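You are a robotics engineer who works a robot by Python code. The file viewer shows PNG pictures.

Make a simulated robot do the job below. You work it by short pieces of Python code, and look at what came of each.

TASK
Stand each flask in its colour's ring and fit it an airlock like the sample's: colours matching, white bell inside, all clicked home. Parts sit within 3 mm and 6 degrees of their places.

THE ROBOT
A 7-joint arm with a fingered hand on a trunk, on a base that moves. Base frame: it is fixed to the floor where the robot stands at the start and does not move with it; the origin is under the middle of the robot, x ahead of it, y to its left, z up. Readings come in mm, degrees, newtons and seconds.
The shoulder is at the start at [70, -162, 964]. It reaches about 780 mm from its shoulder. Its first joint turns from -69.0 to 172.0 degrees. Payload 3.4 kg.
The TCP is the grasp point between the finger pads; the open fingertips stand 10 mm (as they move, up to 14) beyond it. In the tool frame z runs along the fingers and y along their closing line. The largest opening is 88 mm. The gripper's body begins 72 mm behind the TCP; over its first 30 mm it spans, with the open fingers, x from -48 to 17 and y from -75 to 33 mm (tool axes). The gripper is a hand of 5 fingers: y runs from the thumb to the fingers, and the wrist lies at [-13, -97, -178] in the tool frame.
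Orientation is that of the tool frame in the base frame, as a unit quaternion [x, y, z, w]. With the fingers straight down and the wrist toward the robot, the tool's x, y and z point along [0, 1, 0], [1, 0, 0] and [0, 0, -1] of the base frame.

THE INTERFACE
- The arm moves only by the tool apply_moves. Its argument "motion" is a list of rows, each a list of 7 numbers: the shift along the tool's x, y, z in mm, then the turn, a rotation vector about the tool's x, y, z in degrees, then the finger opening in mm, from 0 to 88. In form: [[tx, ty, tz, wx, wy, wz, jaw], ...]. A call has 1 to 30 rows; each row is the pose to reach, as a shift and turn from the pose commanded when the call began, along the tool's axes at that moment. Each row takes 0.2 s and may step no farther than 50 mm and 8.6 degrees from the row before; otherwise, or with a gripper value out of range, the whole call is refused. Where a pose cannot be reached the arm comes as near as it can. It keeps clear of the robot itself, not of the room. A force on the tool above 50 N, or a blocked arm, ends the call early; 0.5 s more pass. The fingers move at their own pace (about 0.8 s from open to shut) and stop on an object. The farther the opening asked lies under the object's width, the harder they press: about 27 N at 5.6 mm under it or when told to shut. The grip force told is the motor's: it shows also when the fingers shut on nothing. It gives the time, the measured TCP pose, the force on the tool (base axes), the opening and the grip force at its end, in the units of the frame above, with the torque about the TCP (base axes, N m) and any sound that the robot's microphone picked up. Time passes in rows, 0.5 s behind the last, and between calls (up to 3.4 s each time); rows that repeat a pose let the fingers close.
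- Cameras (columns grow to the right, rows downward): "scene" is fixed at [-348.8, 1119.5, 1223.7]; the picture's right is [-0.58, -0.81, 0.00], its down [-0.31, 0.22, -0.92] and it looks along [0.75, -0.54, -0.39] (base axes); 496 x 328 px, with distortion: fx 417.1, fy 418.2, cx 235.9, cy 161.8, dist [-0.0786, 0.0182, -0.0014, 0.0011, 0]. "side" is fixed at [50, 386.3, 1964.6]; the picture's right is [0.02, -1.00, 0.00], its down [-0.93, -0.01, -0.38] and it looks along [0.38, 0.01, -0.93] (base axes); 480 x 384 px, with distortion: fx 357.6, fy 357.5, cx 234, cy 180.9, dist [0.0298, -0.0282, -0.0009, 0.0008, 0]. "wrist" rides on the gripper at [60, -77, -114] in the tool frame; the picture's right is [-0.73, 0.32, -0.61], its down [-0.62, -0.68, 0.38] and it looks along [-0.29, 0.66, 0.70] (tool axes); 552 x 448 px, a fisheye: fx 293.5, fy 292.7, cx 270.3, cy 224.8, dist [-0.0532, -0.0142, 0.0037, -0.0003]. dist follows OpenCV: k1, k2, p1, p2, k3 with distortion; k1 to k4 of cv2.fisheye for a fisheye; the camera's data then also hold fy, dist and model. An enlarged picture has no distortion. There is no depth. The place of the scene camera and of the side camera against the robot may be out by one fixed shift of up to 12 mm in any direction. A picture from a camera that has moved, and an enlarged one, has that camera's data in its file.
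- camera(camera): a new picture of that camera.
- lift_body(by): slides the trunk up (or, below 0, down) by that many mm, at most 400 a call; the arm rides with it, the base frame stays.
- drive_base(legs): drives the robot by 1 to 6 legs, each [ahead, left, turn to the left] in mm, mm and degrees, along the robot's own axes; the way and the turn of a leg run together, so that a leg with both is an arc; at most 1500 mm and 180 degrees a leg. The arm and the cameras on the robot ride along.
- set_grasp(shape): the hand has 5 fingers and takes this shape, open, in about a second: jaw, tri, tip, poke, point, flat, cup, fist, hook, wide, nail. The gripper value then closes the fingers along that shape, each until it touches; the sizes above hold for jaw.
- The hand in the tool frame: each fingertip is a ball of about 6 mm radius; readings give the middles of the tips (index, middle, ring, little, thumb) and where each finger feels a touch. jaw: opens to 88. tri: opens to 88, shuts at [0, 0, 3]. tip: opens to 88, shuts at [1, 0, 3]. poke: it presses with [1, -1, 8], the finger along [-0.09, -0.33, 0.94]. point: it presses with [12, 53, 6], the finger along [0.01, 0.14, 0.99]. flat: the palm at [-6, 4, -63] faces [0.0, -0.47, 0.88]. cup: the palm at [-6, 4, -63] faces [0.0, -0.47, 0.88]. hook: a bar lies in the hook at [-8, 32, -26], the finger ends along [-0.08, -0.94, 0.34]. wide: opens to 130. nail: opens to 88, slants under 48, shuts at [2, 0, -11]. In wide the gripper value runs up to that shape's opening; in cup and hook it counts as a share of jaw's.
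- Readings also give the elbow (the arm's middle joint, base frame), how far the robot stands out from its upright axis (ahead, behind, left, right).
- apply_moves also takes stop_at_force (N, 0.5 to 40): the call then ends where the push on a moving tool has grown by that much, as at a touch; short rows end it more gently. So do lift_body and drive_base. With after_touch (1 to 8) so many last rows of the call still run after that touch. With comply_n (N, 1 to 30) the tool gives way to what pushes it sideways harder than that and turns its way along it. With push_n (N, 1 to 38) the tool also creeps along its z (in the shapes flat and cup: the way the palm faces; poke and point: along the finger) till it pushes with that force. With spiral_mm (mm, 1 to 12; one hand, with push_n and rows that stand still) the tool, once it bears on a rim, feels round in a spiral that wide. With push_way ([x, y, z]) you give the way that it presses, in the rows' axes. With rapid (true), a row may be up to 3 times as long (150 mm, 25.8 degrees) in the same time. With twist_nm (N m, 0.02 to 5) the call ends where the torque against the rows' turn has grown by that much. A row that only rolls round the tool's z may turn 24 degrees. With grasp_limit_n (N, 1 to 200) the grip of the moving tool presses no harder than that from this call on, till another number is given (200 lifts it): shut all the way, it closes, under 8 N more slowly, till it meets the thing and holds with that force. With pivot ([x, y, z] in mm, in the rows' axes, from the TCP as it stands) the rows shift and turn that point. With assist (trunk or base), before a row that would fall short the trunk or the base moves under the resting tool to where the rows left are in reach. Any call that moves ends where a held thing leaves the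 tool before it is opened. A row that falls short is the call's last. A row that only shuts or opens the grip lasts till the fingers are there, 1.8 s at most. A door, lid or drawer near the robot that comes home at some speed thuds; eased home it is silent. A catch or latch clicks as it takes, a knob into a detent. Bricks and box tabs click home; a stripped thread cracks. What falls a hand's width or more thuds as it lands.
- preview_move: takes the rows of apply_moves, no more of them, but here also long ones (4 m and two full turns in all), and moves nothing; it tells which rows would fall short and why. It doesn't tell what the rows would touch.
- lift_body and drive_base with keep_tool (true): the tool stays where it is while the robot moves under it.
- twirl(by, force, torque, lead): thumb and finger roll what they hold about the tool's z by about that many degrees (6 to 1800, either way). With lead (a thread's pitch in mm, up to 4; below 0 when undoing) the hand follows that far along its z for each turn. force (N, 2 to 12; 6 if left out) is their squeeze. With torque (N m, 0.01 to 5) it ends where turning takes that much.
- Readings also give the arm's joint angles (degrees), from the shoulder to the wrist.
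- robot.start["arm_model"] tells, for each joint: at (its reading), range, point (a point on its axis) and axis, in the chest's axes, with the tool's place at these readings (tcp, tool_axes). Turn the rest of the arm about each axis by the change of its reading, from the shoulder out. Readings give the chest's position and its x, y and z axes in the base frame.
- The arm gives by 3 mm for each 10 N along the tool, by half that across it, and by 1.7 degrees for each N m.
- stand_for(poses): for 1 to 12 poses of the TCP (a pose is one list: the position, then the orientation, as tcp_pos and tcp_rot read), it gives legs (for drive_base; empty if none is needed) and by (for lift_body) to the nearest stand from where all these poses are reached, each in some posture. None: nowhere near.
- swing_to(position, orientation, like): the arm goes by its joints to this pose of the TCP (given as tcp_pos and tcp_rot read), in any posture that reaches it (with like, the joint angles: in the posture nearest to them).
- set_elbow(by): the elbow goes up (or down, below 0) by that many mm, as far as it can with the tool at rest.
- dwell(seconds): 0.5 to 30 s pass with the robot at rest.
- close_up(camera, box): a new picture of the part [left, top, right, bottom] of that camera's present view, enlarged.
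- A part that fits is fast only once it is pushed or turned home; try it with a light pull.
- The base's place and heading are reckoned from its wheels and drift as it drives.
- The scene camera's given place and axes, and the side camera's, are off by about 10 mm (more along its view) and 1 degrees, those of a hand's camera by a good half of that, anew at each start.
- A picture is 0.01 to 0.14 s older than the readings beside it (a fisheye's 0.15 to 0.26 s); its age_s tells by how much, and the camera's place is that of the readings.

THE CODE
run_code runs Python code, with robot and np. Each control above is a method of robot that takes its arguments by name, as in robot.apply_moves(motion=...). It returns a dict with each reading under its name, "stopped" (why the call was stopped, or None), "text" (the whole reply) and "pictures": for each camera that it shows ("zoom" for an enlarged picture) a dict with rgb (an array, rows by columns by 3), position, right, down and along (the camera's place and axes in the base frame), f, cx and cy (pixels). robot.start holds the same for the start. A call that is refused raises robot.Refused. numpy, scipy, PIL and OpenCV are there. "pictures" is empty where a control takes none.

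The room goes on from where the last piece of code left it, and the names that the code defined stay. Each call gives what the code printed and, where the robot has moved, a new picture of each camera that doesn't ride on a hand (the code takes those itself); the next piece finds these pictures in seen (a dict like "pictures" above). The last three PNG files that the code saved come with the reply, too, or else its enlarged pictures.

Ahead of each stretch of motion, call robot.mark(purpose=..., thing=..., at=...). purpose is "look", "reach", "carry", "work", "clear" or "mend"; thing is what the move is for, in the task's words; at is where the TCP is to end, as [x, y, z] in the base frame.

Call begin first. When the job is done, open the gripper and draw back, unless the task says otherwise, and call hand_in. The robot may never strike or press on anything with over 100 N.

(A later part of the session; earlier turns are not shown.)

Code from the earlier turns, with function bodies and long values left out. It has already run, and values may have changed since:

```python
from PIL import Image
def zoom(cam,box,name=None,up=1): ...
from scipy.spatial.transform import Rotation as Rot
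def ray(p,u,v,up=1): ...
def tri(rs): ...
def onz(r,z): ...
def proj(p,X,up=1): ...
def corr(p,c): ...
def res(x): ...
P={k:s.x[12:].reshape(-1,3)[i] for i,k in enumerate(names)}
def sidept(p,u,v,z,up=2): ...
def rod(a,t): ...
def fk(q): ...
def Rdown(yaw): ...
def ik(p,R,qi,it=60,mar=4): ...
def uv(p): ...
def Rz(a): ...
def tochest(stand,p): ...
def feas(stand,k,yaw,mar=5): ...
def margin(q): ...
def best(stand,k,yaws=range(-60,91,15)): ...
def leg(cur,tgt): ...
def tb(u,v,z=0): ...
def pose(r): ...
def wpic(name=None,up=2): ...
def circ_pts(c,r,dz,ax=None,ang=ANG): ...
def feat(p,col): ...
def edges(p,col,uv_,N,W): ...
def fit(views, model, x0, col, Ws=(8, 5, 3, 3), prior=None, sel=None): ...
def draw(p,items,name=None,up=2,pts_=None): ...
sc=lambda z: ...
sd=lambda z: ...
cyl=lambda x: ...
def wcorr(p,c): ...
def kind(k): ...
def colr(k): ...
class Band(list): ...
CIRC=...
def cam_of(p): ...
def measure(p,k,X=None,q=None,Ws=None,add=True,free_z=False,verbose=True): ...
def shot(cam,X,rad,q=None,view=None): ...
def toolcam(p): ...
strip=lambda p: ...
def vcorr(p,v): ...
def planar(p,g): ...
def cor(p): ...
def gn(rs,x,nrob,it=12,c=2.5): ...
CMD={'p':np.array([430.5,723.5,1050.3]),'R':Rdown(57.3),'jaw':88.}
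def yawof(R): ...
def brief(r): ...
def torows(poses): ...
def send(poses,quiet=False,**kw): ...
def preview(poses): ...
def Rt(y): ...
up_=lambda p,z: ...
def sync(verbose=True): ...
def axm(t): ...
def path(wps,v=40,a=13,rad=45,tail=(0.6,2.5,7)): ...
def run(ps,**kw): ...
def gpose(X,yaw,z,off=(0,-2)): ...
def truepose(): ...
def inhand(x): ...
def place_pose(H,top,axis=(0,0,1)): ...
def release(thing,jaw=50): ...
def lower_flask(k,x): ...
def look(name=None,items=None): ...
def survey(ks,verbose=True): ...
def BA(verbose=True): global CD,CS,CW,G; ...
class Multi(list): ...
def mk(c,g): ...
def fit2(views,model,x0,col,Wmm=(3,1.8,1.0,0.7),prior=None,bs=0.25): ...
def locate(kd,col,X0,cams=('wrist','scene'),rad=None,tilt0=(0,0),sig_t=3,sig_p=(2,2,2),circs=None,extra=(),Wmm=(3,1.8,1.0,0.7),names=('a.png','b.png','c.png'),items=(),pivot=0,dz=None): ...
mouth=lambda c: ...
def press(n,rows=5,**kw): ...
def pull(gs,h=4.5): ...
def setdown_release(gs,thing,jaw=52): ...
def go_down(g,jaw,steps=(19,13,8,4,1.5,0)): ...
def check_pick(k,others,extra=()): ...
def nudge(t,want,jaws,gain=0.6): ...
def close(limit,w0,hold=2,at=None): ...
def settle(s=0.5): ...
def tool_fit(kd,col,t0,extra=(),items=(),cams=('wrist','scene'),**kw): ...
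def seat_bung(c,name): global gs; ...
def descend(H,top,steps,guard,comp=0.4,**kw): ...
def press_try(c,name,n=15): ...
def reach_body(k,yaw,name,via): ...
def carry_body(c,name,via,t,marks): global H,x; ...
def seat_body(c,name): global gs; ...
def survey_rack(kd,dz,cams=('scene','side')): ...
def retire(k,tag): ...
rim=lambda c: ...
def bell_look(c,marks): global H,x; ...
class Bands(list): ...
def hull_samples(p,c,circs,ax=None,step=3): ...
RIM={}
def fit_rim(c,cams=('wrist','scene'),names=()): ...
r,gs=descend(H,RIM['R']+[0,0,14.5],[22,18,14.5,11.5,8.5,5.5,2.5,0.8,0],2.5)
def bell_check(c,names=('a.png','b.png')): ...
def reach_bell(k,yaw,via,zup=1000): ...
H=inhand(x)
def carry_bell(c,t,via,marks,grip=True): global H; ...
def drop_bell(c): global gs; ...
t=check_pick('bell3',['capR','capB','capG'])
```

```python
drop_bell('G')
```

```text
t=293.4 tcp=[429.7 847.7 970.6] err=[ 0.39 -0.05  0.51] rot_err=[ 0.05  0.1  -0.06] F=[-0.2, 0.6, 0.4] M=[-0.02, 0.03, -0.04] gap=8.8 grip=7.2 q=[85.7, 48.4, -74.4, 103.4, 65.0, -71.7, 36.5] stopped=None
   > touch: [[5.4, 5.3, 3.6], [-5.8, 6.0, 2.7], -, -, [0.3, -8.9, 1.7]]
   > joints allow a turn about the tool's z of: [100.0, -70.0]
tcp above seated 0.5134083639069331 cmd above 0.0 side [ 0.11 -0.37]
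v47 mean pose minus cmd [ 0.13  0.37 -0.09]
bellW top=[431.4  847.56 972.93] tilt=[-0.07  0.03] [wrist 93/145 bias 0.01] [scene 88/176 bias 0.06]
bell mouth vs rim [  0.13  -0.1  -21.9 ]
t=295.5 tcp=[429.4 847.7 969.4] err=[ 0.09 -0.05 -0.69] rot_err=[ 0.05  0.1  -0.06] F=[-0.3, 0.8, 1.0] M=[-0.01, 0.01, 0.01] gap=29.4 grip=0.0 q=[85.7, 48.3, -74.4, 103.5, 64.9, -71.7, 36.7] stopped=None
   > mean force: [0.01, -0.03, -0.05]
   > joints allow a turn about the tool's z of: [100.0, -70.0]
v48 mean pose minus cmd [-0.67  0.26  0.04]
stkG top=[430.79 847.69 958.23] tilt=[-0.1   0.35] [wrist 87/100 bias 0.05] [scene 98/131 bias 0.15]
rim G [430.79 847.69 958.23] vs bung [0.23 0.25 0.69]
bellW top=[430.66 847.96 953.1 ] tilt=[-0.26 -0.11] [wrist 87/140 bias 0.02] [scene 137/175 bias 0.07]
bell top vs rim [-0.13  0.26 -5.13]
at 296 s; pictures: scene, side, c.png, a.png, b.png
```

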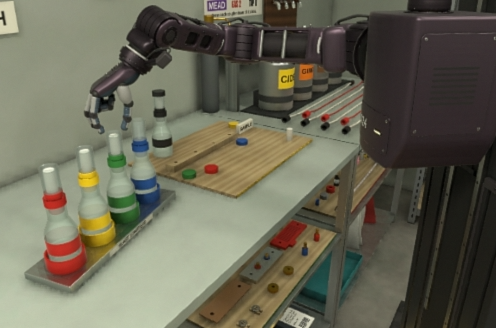

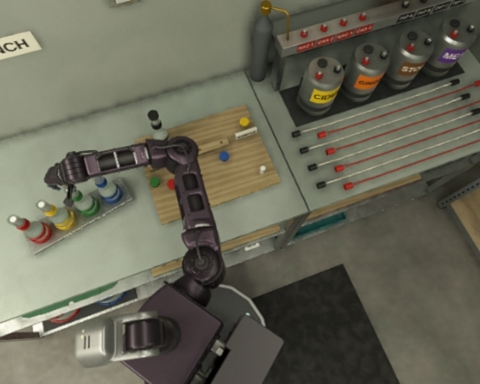

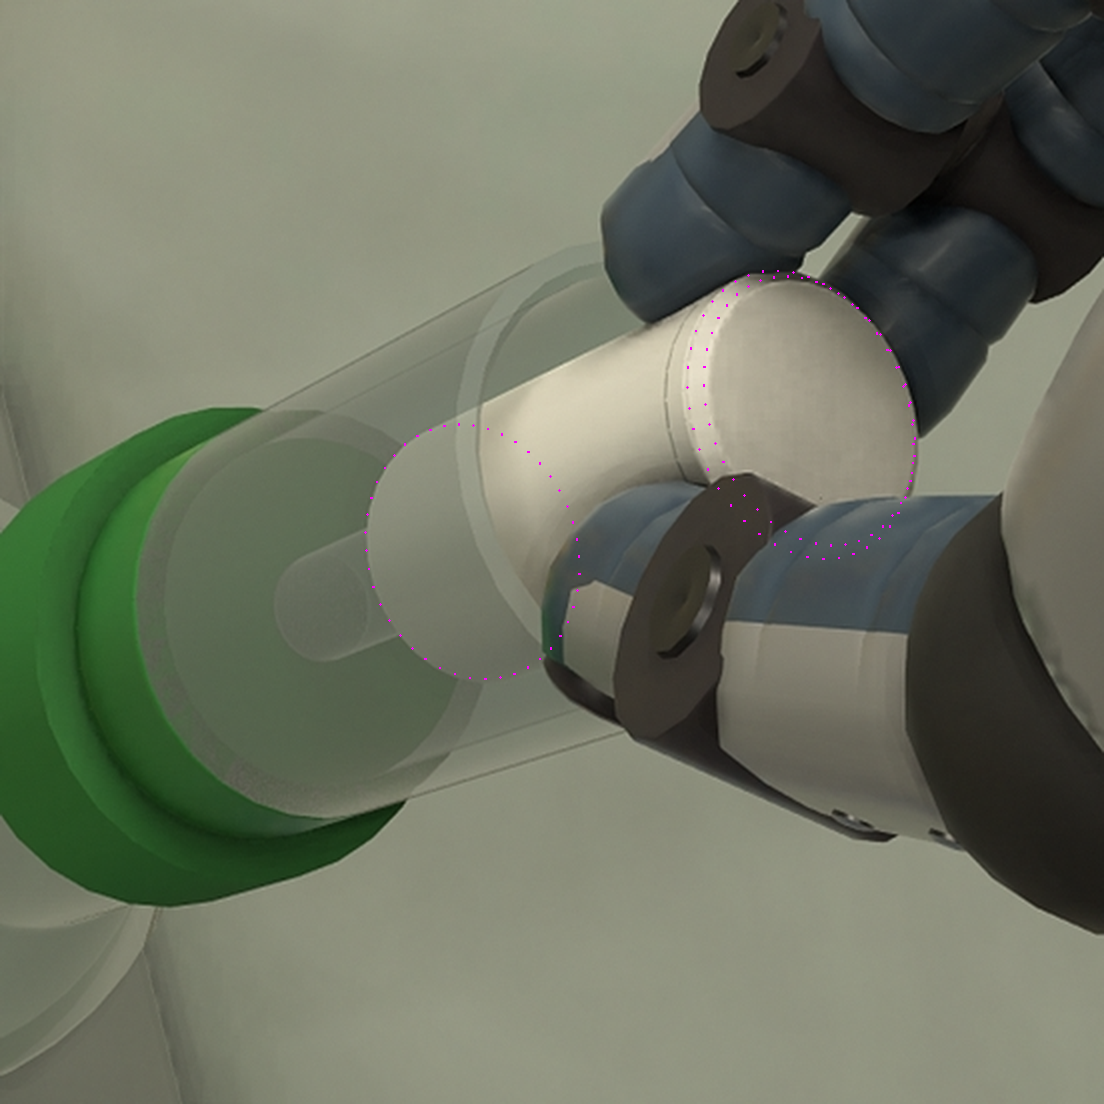

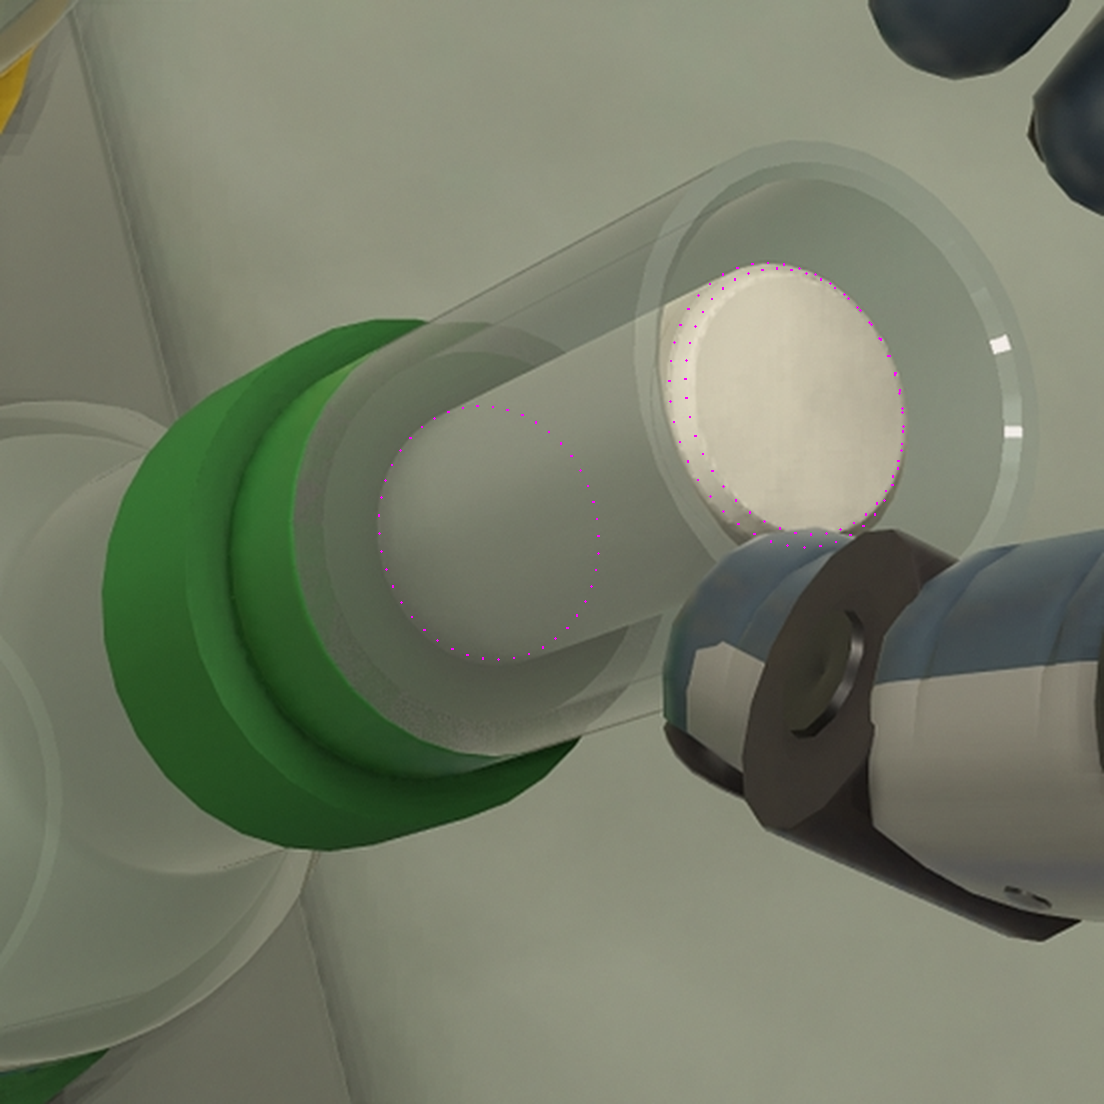

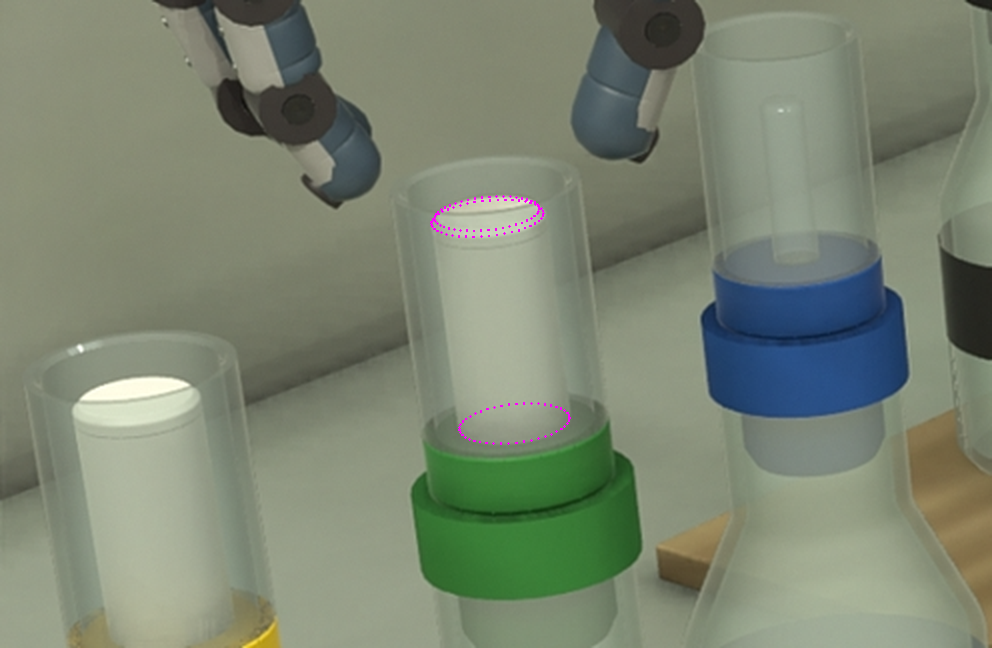

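```python
g=reach_bell('bell4',25,[(tb(235,430,990),Rt(45),40)])
t=check_pick('bell4',['capB','capY','capR'])
```

```text
23
t=300.4 tcp=[570.4 246.5 827.1] err=[ 0.64 -0.95  0.74] rot_err=[0.  0.  0.4] F=[0.0, -0.3, -0.7] M=[-0.01, 0.01, 0.01] gap=37.9 grip=0.1 q=[99.2, 136.9, -107.1, 94.1, 106.2, -47.6, -41.5] stopped=None
   > joints allow a turn about the tool's z of: [20.0, -50.0]
t=302.1 tcp=[569.6 247.5 801.9] err=[-0.16  0.05 -0.46] rot_err=[-0.04 -0.11  0.4 ] F=[0.7, 0.1, -0.9] M=[0.01, 0.0, -0.01] gap=32.4 grip=0.1 q=[101.8, 136.3, -111.7, 92.0, 106.0, -45.2, -43.8] stopped=None
   > joints allow a turn about the tool's z of: [20.0, -50.0]
t=302.6 tcp=[569.6 247.4 801.9] err=[-0.16 -0.05 -0.46] rot_err=[-0.04 -0.11  0.4 ] F=[-0.4, -1.1, 0.4] M=[0.03, 0.01, -0.01] gap=32.4 grip=0.2 q=[101.8, 136.3, -111.8, 92.0, 106.0, -45.2, -43.8] stopped=None
   > mean force: [-0.12, 0.14, 0.02]
v49 mean pose minus cmd [-0.33  0.11  0.02]
capR out of view
bell4 in tool [-0.24  0.33 -3.87] true-cmd [-0.4  -0.06 -0.34]
at 303 s; pictures: scene, side, a.png
```

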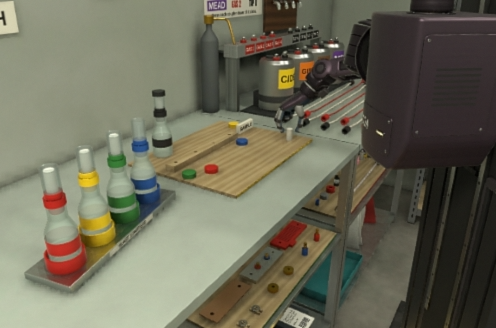

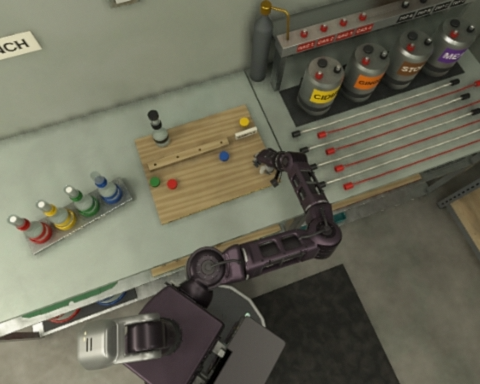

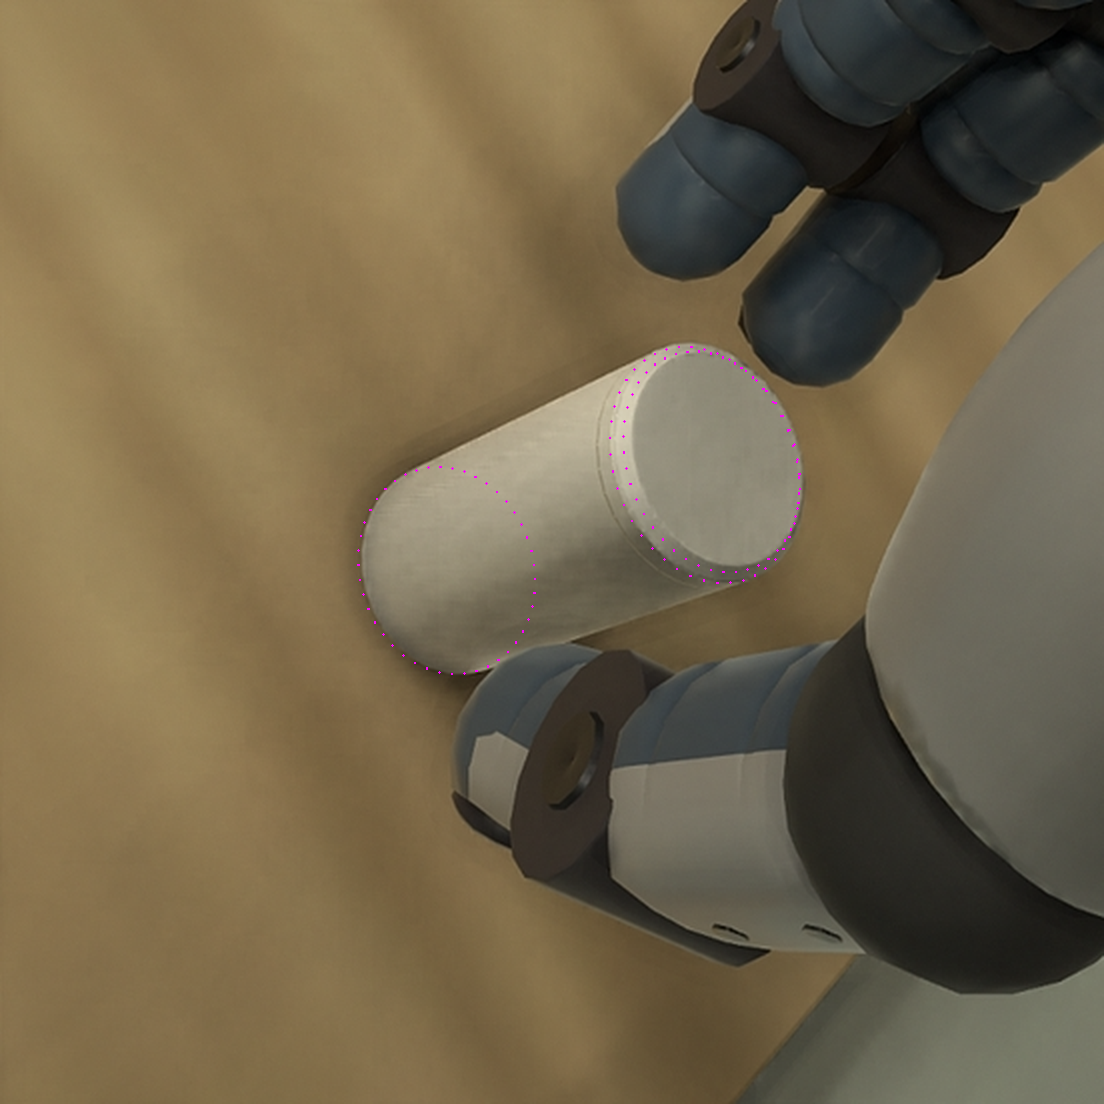

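```python
carry_bell('B',np.array([0,0,t[2]]),[(tb(255,370,1005),Rt(46),0)],['ringG','ringB','capG'])
```

```text
t=305.3 tcp=[569.6 247.4 801.9] err=[-0.16 -0.05 -0.46] rot_err=[-0.04 -0.11  0.4 ] F=[-1.0, -0.3, -0.2] M=[-0.02, 0.01, 0.0] gap=11.7 grip=6.9 q=[101.8, 136.3, -111.8, 92.0, 106.0, -45.2, -43.8] stopped=None
   > mean force: [-0.05, -0.12, -0.07]
   > touch: [[5.0, 5.8, 3.0], [-5.2, 7.4, 2.5], -, -, [0.1, -9.4, 1.9]]
   > joints allow a turn about the tool's z of: [20.0, -50.0]
[[6.8, 9.4, 2.9], [-8.4, 10.3, 4.0], [-21.0, -3.9, -54.4], [-30.8, -3.8, -58.9], [0.5, -12.5, 2.3]]
23
t=310.3 tcp=[475.6 775.7 996.8] err=[-0.95  0.11 -1.19] rot_err=[ 0.11 -0.01 -0.06] F=[-0.1, 0.3, -1.2] M=[-0.01, 0.0, 0.0] gap=10.2 grip=7.2 q=[84.9, 61.0, -67.2, 106.8, 74.8, -74.8, 26.1] stopped=None
   > touch: [[4.2, 5.5, 3.1], [-5.7, 6.8, 3.5], -, -, [-1.1, -9.2, 1.6]]
   > joints allow a turn about the tool's z of: [100.0, -60.0]
t=310.8 tcp=[475.7 775.7 996.8] err=[-0.85  0.11 -1.19] rot_err=[ 0.11 -0.01 -0.06] F=[-0.2, 0.5, 0.7] M=[-0.01, 0.01, 0.01] gap=10.2 grip=7.1 q=[84.9, 61.0, -67.2, 106.8, 74.8, -74.8, 26.1] stopped=None
   > mean force: [0.15, -0.1, -0.2]
   > touch: [[5.3, 6.6, 3.7], [-6.3, 6.5, 3.0], -, -, [-0.7, -8.0, 1.8]]
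v50 mean pose minus cmd [-0.7   0.28 -1.44]
capG out of view
bellW top=[ 477.6   776.21 1000.04] tilt=[-1.09  3.44] [wrist 90/146 bias -0.04] [scene 143/179 bias 0.09]
in hand [-1.23  1.25 -3.67] [-3.03  2.05] true-cmd [-0.45 -0.28 -1.63]
bell mouth minus rim [-1.29 -0.77  5.72]
stkB top=[477.14 776.48 957.98] tilt=[-0.07  0.3 ] [wrist 84/94 bias 0.04] [scene 89/131 bias 0.08]
rim B [477.14 776.48 957.98] vs bung [0.46 0.2  0.38]
bell mouth minus rim [-1.75 -0.96  5.33]
at 311 s; pictures: scene, side, a.png, b.png, c.png
```

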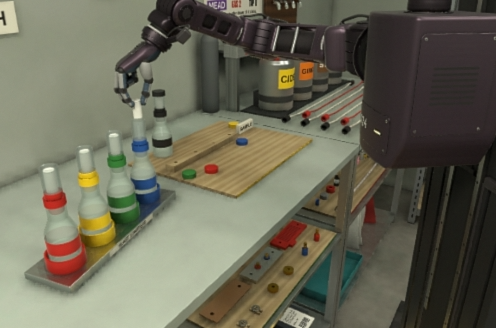

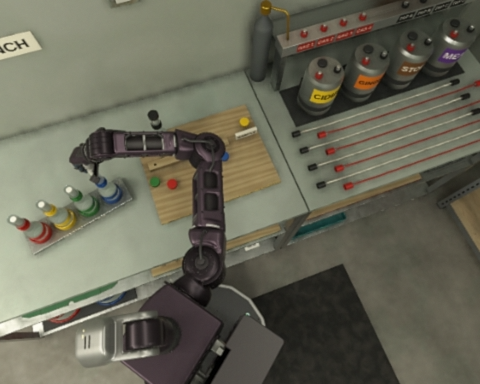

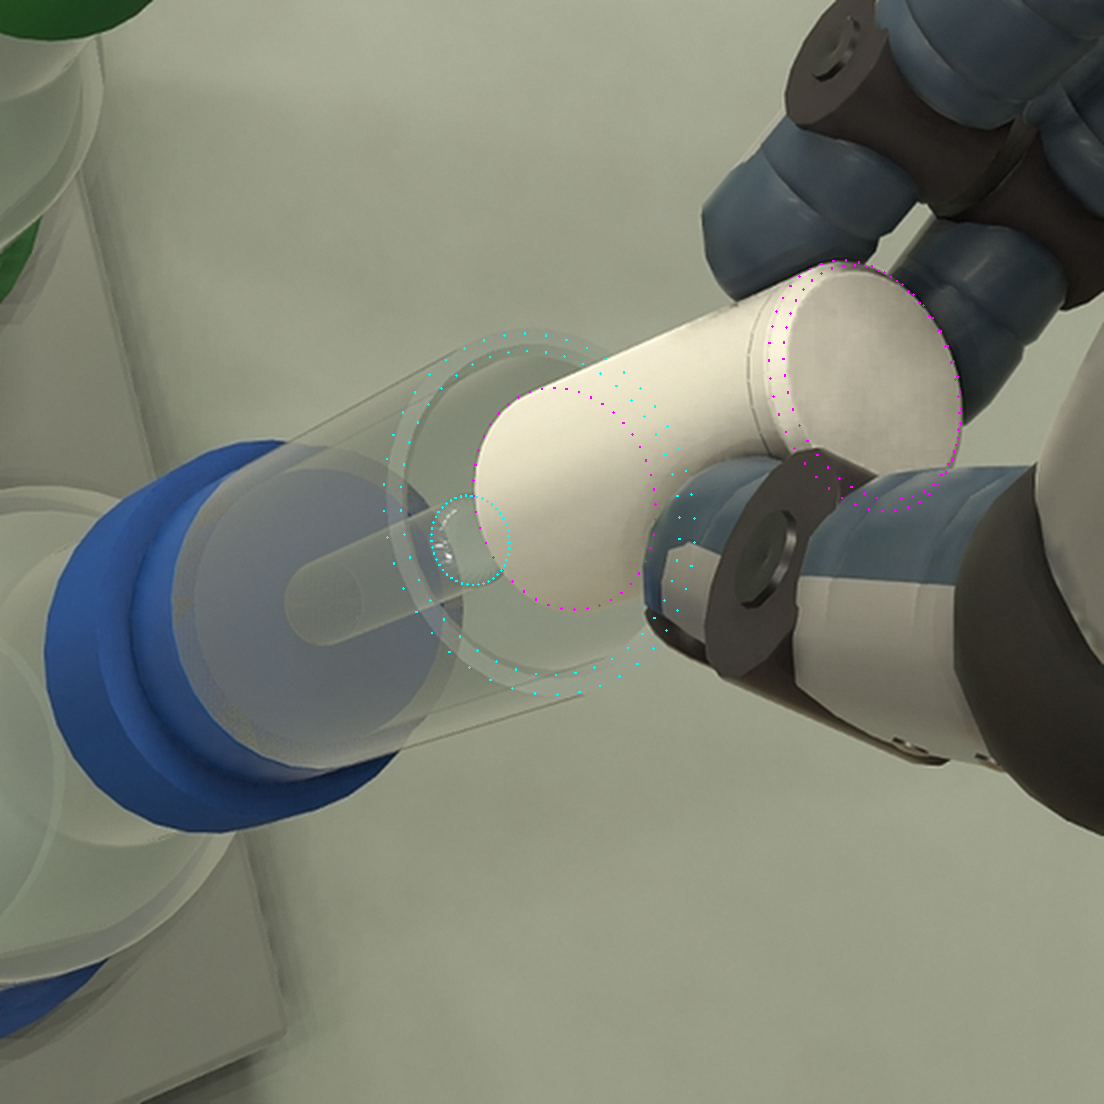

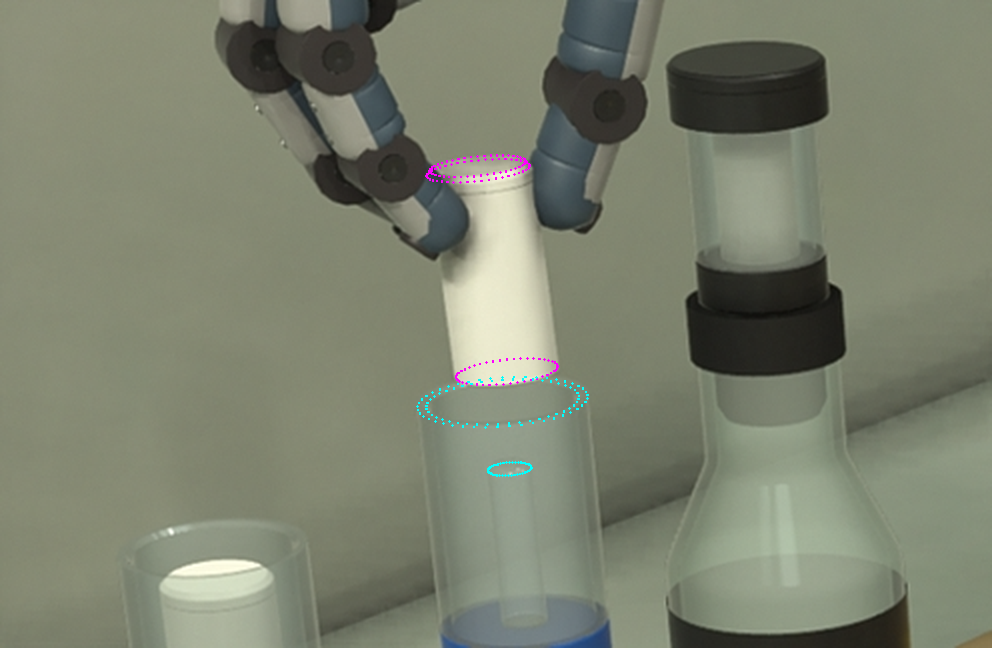

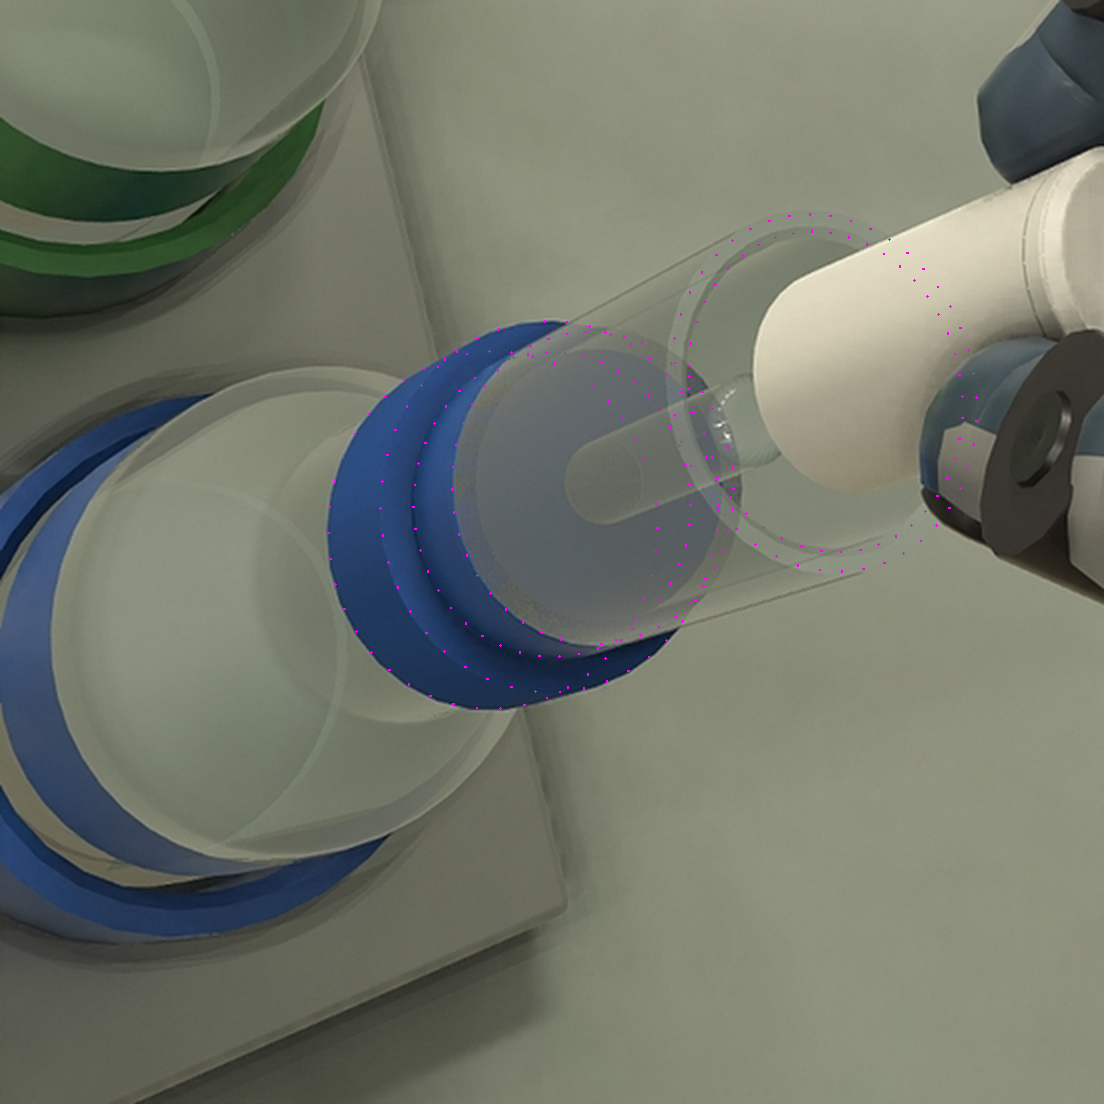

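```python
drop_bell('B')
for c in 'RYGB': print(c,P['cap'+c],uv(P['cap'+c]))
```

```text
t=313.5 tcp=[477.1 776.1 968.3] err=[ 1.06  0.34 -0.9 ] rot_err=[-0.05  0.06  0.28] F=[0.3, 0.3, 1.4] M=[0.03, 0.03, 0.0] gap=10.2 grip=7.3 q=[80.7, 62.2, -68.4, 110.4, 68.1, -70.7, 28.0] stopped=None
   > touch: [[5.6, 6.3, 2.6], [-6.0, 6.9, 3.1], -, -, [-1.5, -9.1, 1.9]]
   > joints allow a turn about the tool's z of: [100.0, -70.0]
tcp above seated -0.9043850487591953 cmd above 0.0 side [1.24 0.45]
v51 mean pose minus cmd [ 0.86  0.83 -0.79]
bellW top=[477.56 776.89 971.78] tilt=[ 0.23 -0.38] [wrist 97/146 bias 0.05] [scene 103/176 bias 0.04]
bell mouth vs rim [  0.67   0.56 -22.99]
t=315.0 tcp=[477.3 776.3 968.5] err=[ 1.26  0.54 -0.7 ] rot_err=[0.06 0.05 0.17] F=[1.1, 0.7, -0.8] M=[0.05, -0.03, 0.02] gap=29.2 grip=0.0 q=[80.7, 62.2, -68.3, 110.4, 68.1, -70.7, 27.9] stopped=None
   > mean force: [-0.14, -0.13, -0.03]
   > joints allow a turn about the tool's z of: [100.0, -70.0]
v52 mean pose minus cmd [ 1.01  0.98 -0.56]
stkB top=[477.36 776.57 958.24] tilt=[-0.1  0.4] [wrist 85/98 bias 0.06] [scene 73/131 bias 0.14]
rim B [477.36 776.57 958.24] vs bung [0.73 0.25 0.57]
bellW top=[477.88 777.36 953.09] tilt=[-0.16 -0.23] [wrist 83/142 bias 0.04] [scene 105/176 bias 0.05]
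bell top vs rim [ 0.52  0.79 -5.15]
R [518.49 571.04 781.65] [257.86 350.9  781.65]
Y [775.8  309.79 781.65] [406.22  15.56 781.65]
G [526.53 632.54 781.69] [287.12 405.59 781.69]
B [629.37 386.47 781.66] [296.35 139.05 781.66]
at 315 s; pictures: scene, side, c.png, a.png, b.png
```

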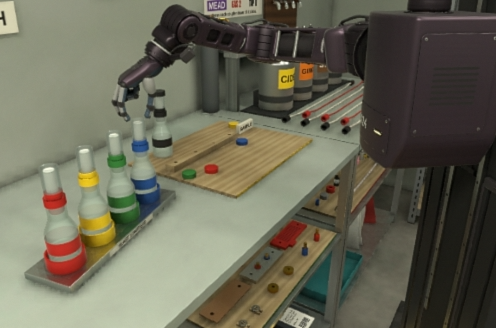

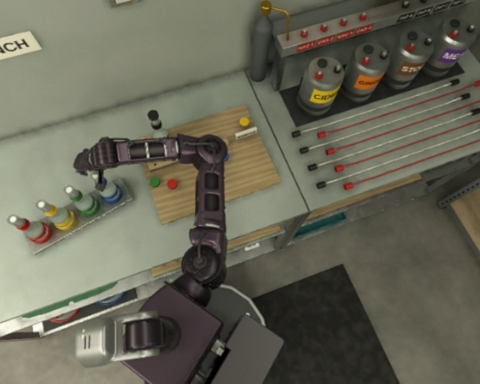

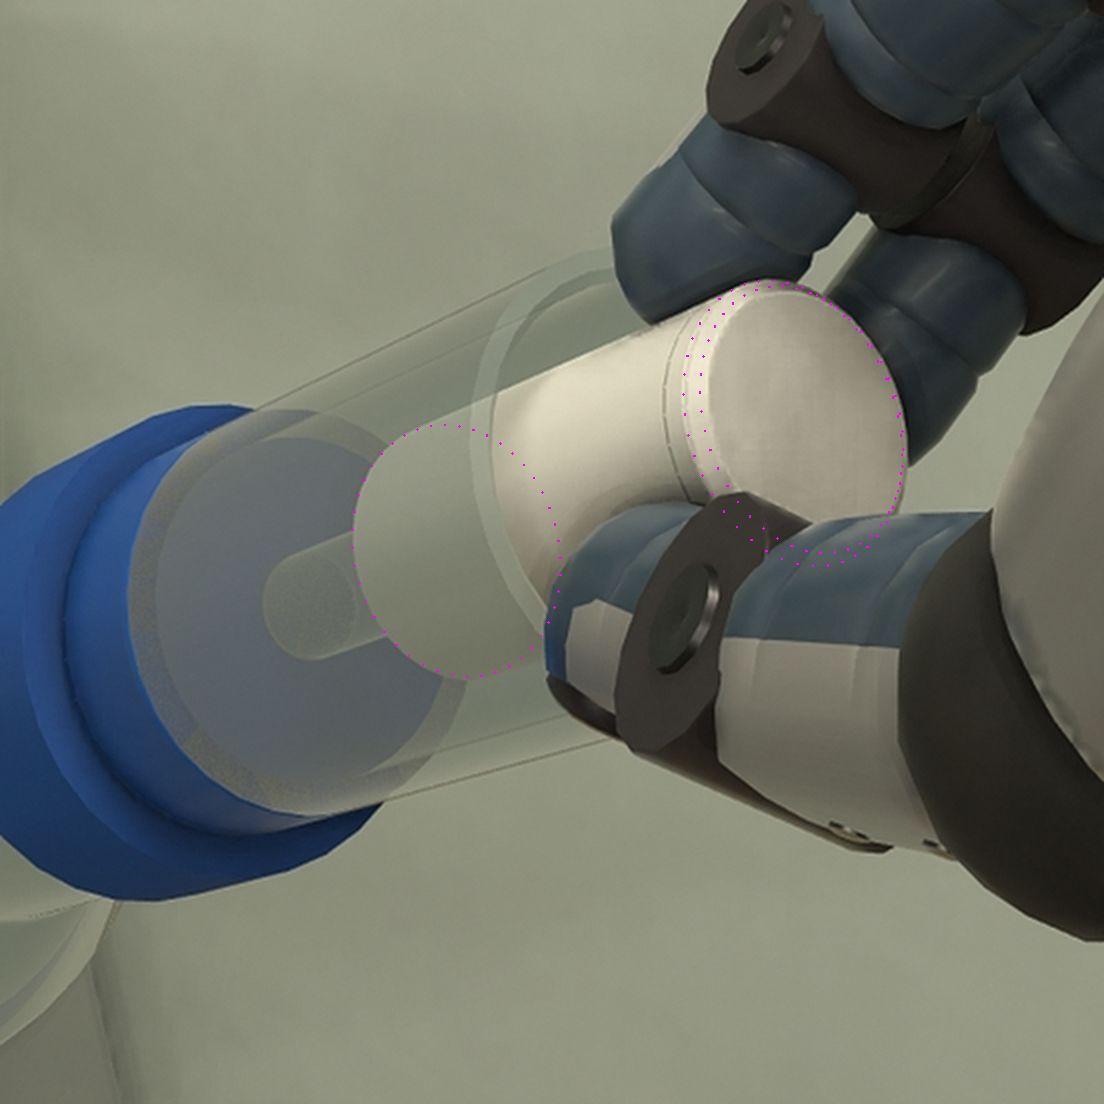

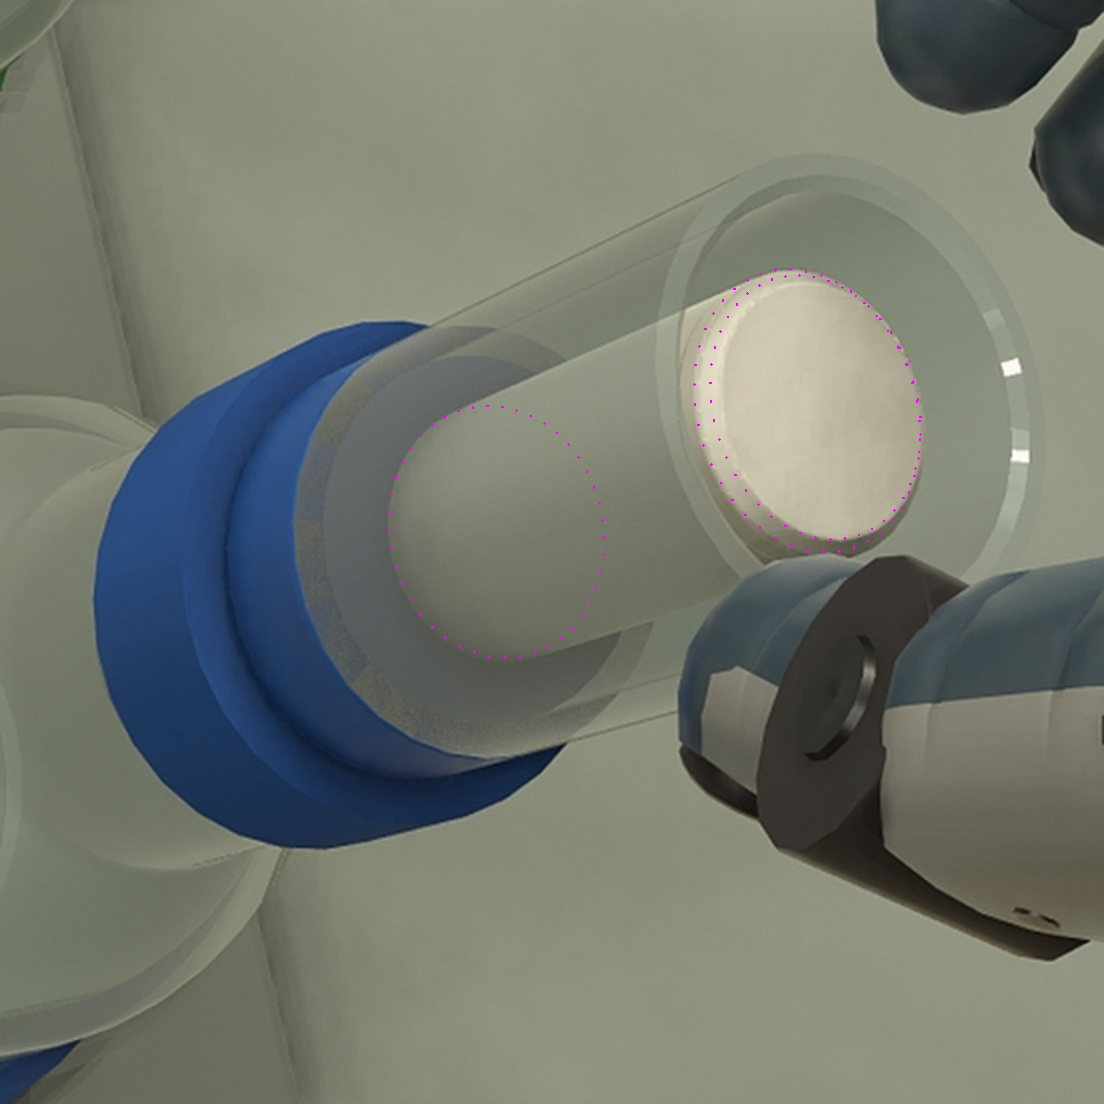

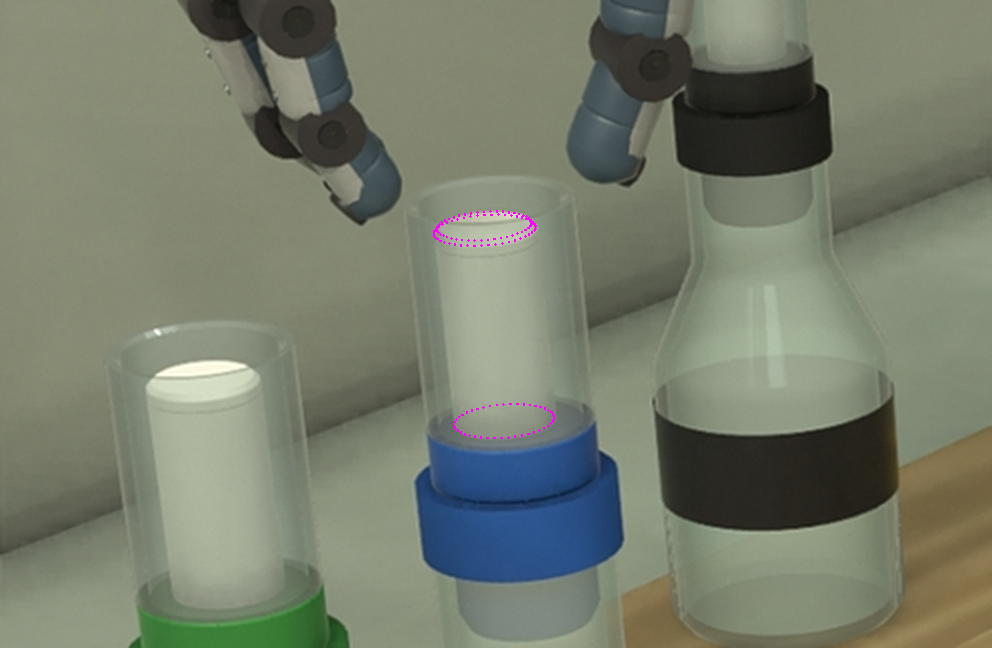

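```python
def Rlean(yaw,deg=1.3):
    R=Rt(yaw);a=R[:,0];Q=Rot.from_rotvec(a*np.radians(deg)).as_matrix()@R
    if (Q@[0,-1,0])[2]>0: Q=Rot.from_rotvec(-a*np.radians(deg)).as_matrix()@R
    return Q
def reach_cap(c,name,yaw,via,zup=1000,jaw=48):
    k='cap'+c;Rg=Rlean(yaw);g=up_(P[k],P[k][2]-2.6)-Rt(yaw)@[0,0.5,0]
    robot.mark(purpose='reach',thing=name,at=g.tolist())
    ps=path([(up_(CMD['p'],zup),None,max(CMD['jaw'],40))]+via+[(up_(g,890),Rg,54),(g+[0,0,24],None,54)],v=42,a=13,rad=[22]+[100]*len(via)+[55]);print(len(ps))
    r=run(ps)
    assert np.linalg.norm((pose(r)[0]-CMD['p'])[:2])<6
    h=24;r=send([(g+[0,0,s],CMD['R'],jaw+(54-jaw)*s/h) for s in (19,14,9,5,2.5,1,0)],stop_at_force=4)
    if r['stopped']: sync()
    r=settle();print(r['fingertips']);return g
g=reach_cap('G','green cap',40,[(tb(280,450,985),Rt(48),50)])
t=check_pick('capG',['ringB','capR'])
z=shot('scene',P['capG'],45);draw(cor(z),[(P['capG'],CIRC['cap'],None)],'b.png')
```

```text
14
t=318.9 tcp=[526.9 631.5 805.2] err=[ 0.62 -0.6   2.11] rot_err=[-0.08  0.12  0.23] F=[0.0, -0.2, 0.0] M=[0.0, -0.01, -0.01] gap=53.3 grip=0.1 q=[53.9, 85.9, -76.6, 115.8, 48.0, -39.1, 45.1] stopped=None
   > joints allow a turn about the tool's z of: [50.0, -10.0]
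t=320.6 tcp=[525.2 632.8 779.4] err=[-1.08  0.7   0.31] rot_err=[-0.08  0.59  0.23] F=[-0.9, -0.5, 1.1] M=[-0.07, 0.01, 0.0] gap=49.3 grip=0.1 q=[50.7, 83.8, -77.4, 113.0, 43.8, -36.3, 47.8] stopped=None
   > touch: [-, -, -, -, [2.9, -34.6, 10.4]]
   > joints allow a turn about the tool's z of: [60.0, 0.0]
t=321.1 tcp=[525.3 632.7 779.4] err=[-0.98  0.6   0.31] rot_err=[-0.08  0.59  0.23] F=[0.6, 0.4, 0.3] M=[-0.04, 0.02, -0.01] gap=49.2 grip=0.1 q=[50.8, 83.8, -77.4, 113.0, 43.9, -36.3, 47.8] stopped=None
   > mean force: [-0.2, -0.07, 0.56]
   > touch: [-, -, -, -, [3.0, -35.2, 10.0]]
[[7.5, 29.3, 3.1], [-7.0, 30.0, 2.9], [-20.3, -5.6, -45.5], [-31.7, -7.0, -50.3], [0.5, -31.4, 2.9]]
v53 mean pose minus cmd [-1.2   0.78  0.34]
capG in tool [-0.53  0.08 -2.83] true-cmd [-0.29  0.67 -0.21]
at 321 s; pictures: scene, side, a.png, b.png
```

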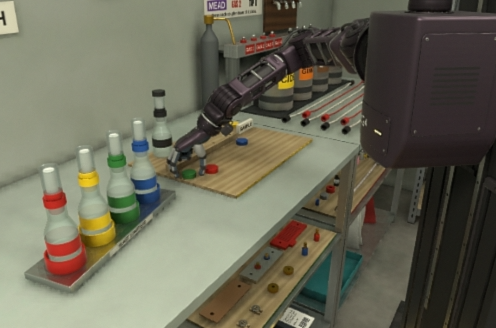

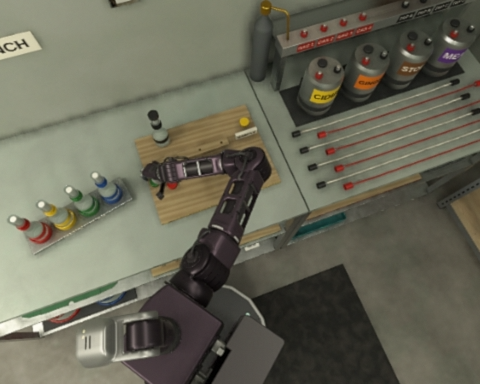

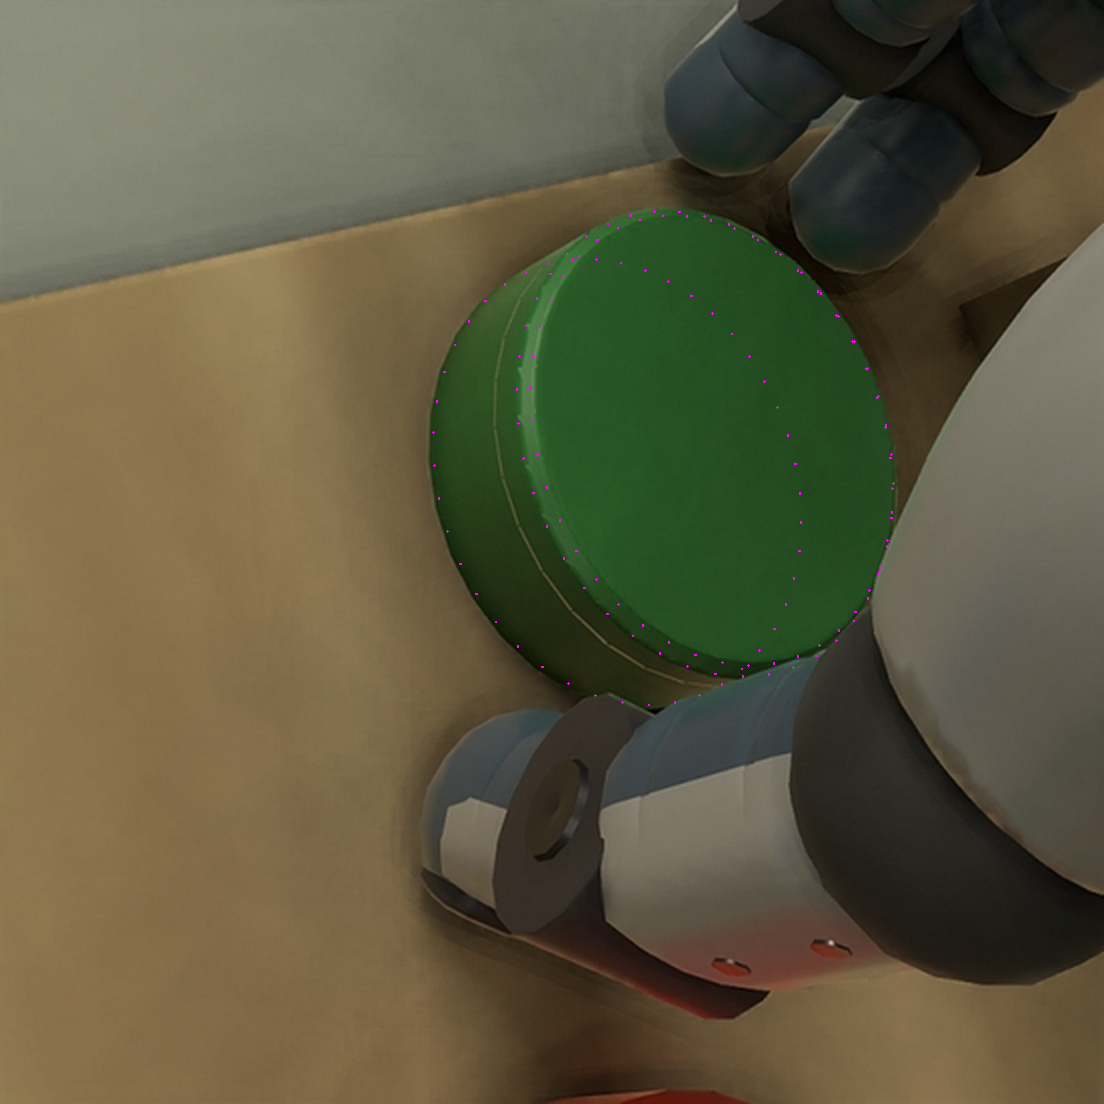

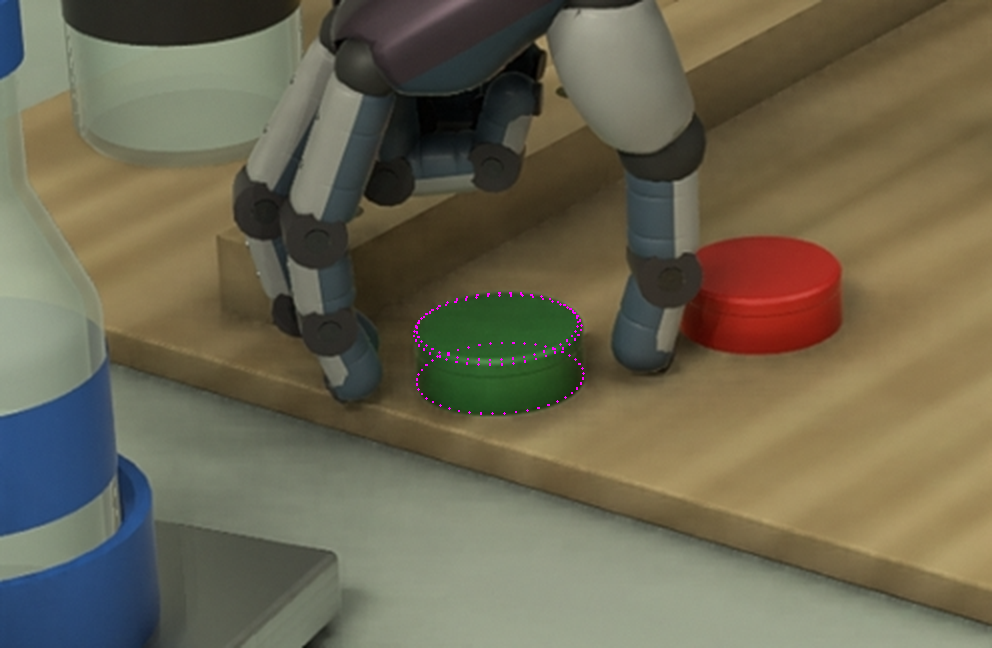

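```python
robot.mark(purpose='reach',thing='green cap',at=(CMD['p']+[0,0,0.3]).tolist())
r=close(20,[],hold=2,at=CMD['p']+[0,0,0.3]);print(r['text'])
w=look()
Image.fromarray(w['rgb']).resize((1104,896),Image.LANCZOS).save('c.png')
x,H=tool_fit('cap','G',[-0.5,0.5,-2.5],cams=('wrist',),sig_t=1.5,names=('a.png',))
```

```text
t=322.8 tcp=[525.3 632.7 779.3] err=[-0.98  0.6  -0.09] rot_err=[-0.08  0.59  0.23] F=[-0.1, 1.1, -0.9] M=[-0.01, -0.02, 0.01] gap=28.0 grip=14.6 q=[50.7, 83.8, -77.4, 113.0, 43.8, -36.3, 47.8] stopped=None
   > mean force: [-0.3, -0.04, 0.38]
   > touch: [[6.7, 15.7, 3.4], [-7.3, 15.1, 3.3], -, -, [-0.4, -18.9, 1.7]]
   > joints allow a turn about the tool's z of: [60.0, 0.0]
[[7.2, 18.3, 3.4], [-7.7, 19.1, 2.8], [-20.7, -6.4, -50.4], [-29.9, -7.0, -55.1], [-0.4, -23.7, 2.5]]
clock: 322.8
tcp_pos: [525.3, 632.7, 779.3]
tcp_rot: [0.251, 0.968, 0.009, -0.002]
contact_force: [-0.1, 1.1, -0.9]
mean force: [-0.3, -0.04, 0.38]
moment: [-0.01, -0.02, 0.01]
finger_gap: 28.0
gripper_force: 14.6
shape: tri
fingertips: [[7.2, 18.3, 3.4], [-7.7, 19.1, 2.8], [-20.7, -6.4, -50.4], [-29.9, -7.0, -55.1], [-0.4, -23.7, 2.5]]
touch: [[6.7, 15.7, 3.4], [-7.3, 15.1, 3.3], -, -, [-0.4, -18.9, 1.7]]
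joint angles: [50.7, 83.8, -77.4, 113.0, 43.8, -36.3, 47.8]
elbow: [428.2, 295.3, 1072.9]
joints allow a turn about the tool's z of: [60.0, 0.0]
trunk travel left (down, up): [-591.0, 349.0]
robot x, y, heading: [-29.8, 449.0, 56.7]
stands out: [509.0, 260.0, 260.0, 555.0]
chest position: [4.7, 454.2, 1111.0]
chest axes: [[0.5446, 0.8384, -0.0213], [-0.8381, 0.545, 0.0233], [0.0312, 0.0052, 0.9995]]
v54 mean pose minus cmd [-1.18  0.76 -0.07]
capG top=[525.07 631.64 783.6 ] tilt=[0.54 0.  ] [wrist 70/109 bias 0.03]
in hand [-0.54 -1.   -4.31] [0.18 0.54] true-cmd [-1.18  0.76 -0.07]
at 323 s; pictures: scene, side, c.png, a.png
```

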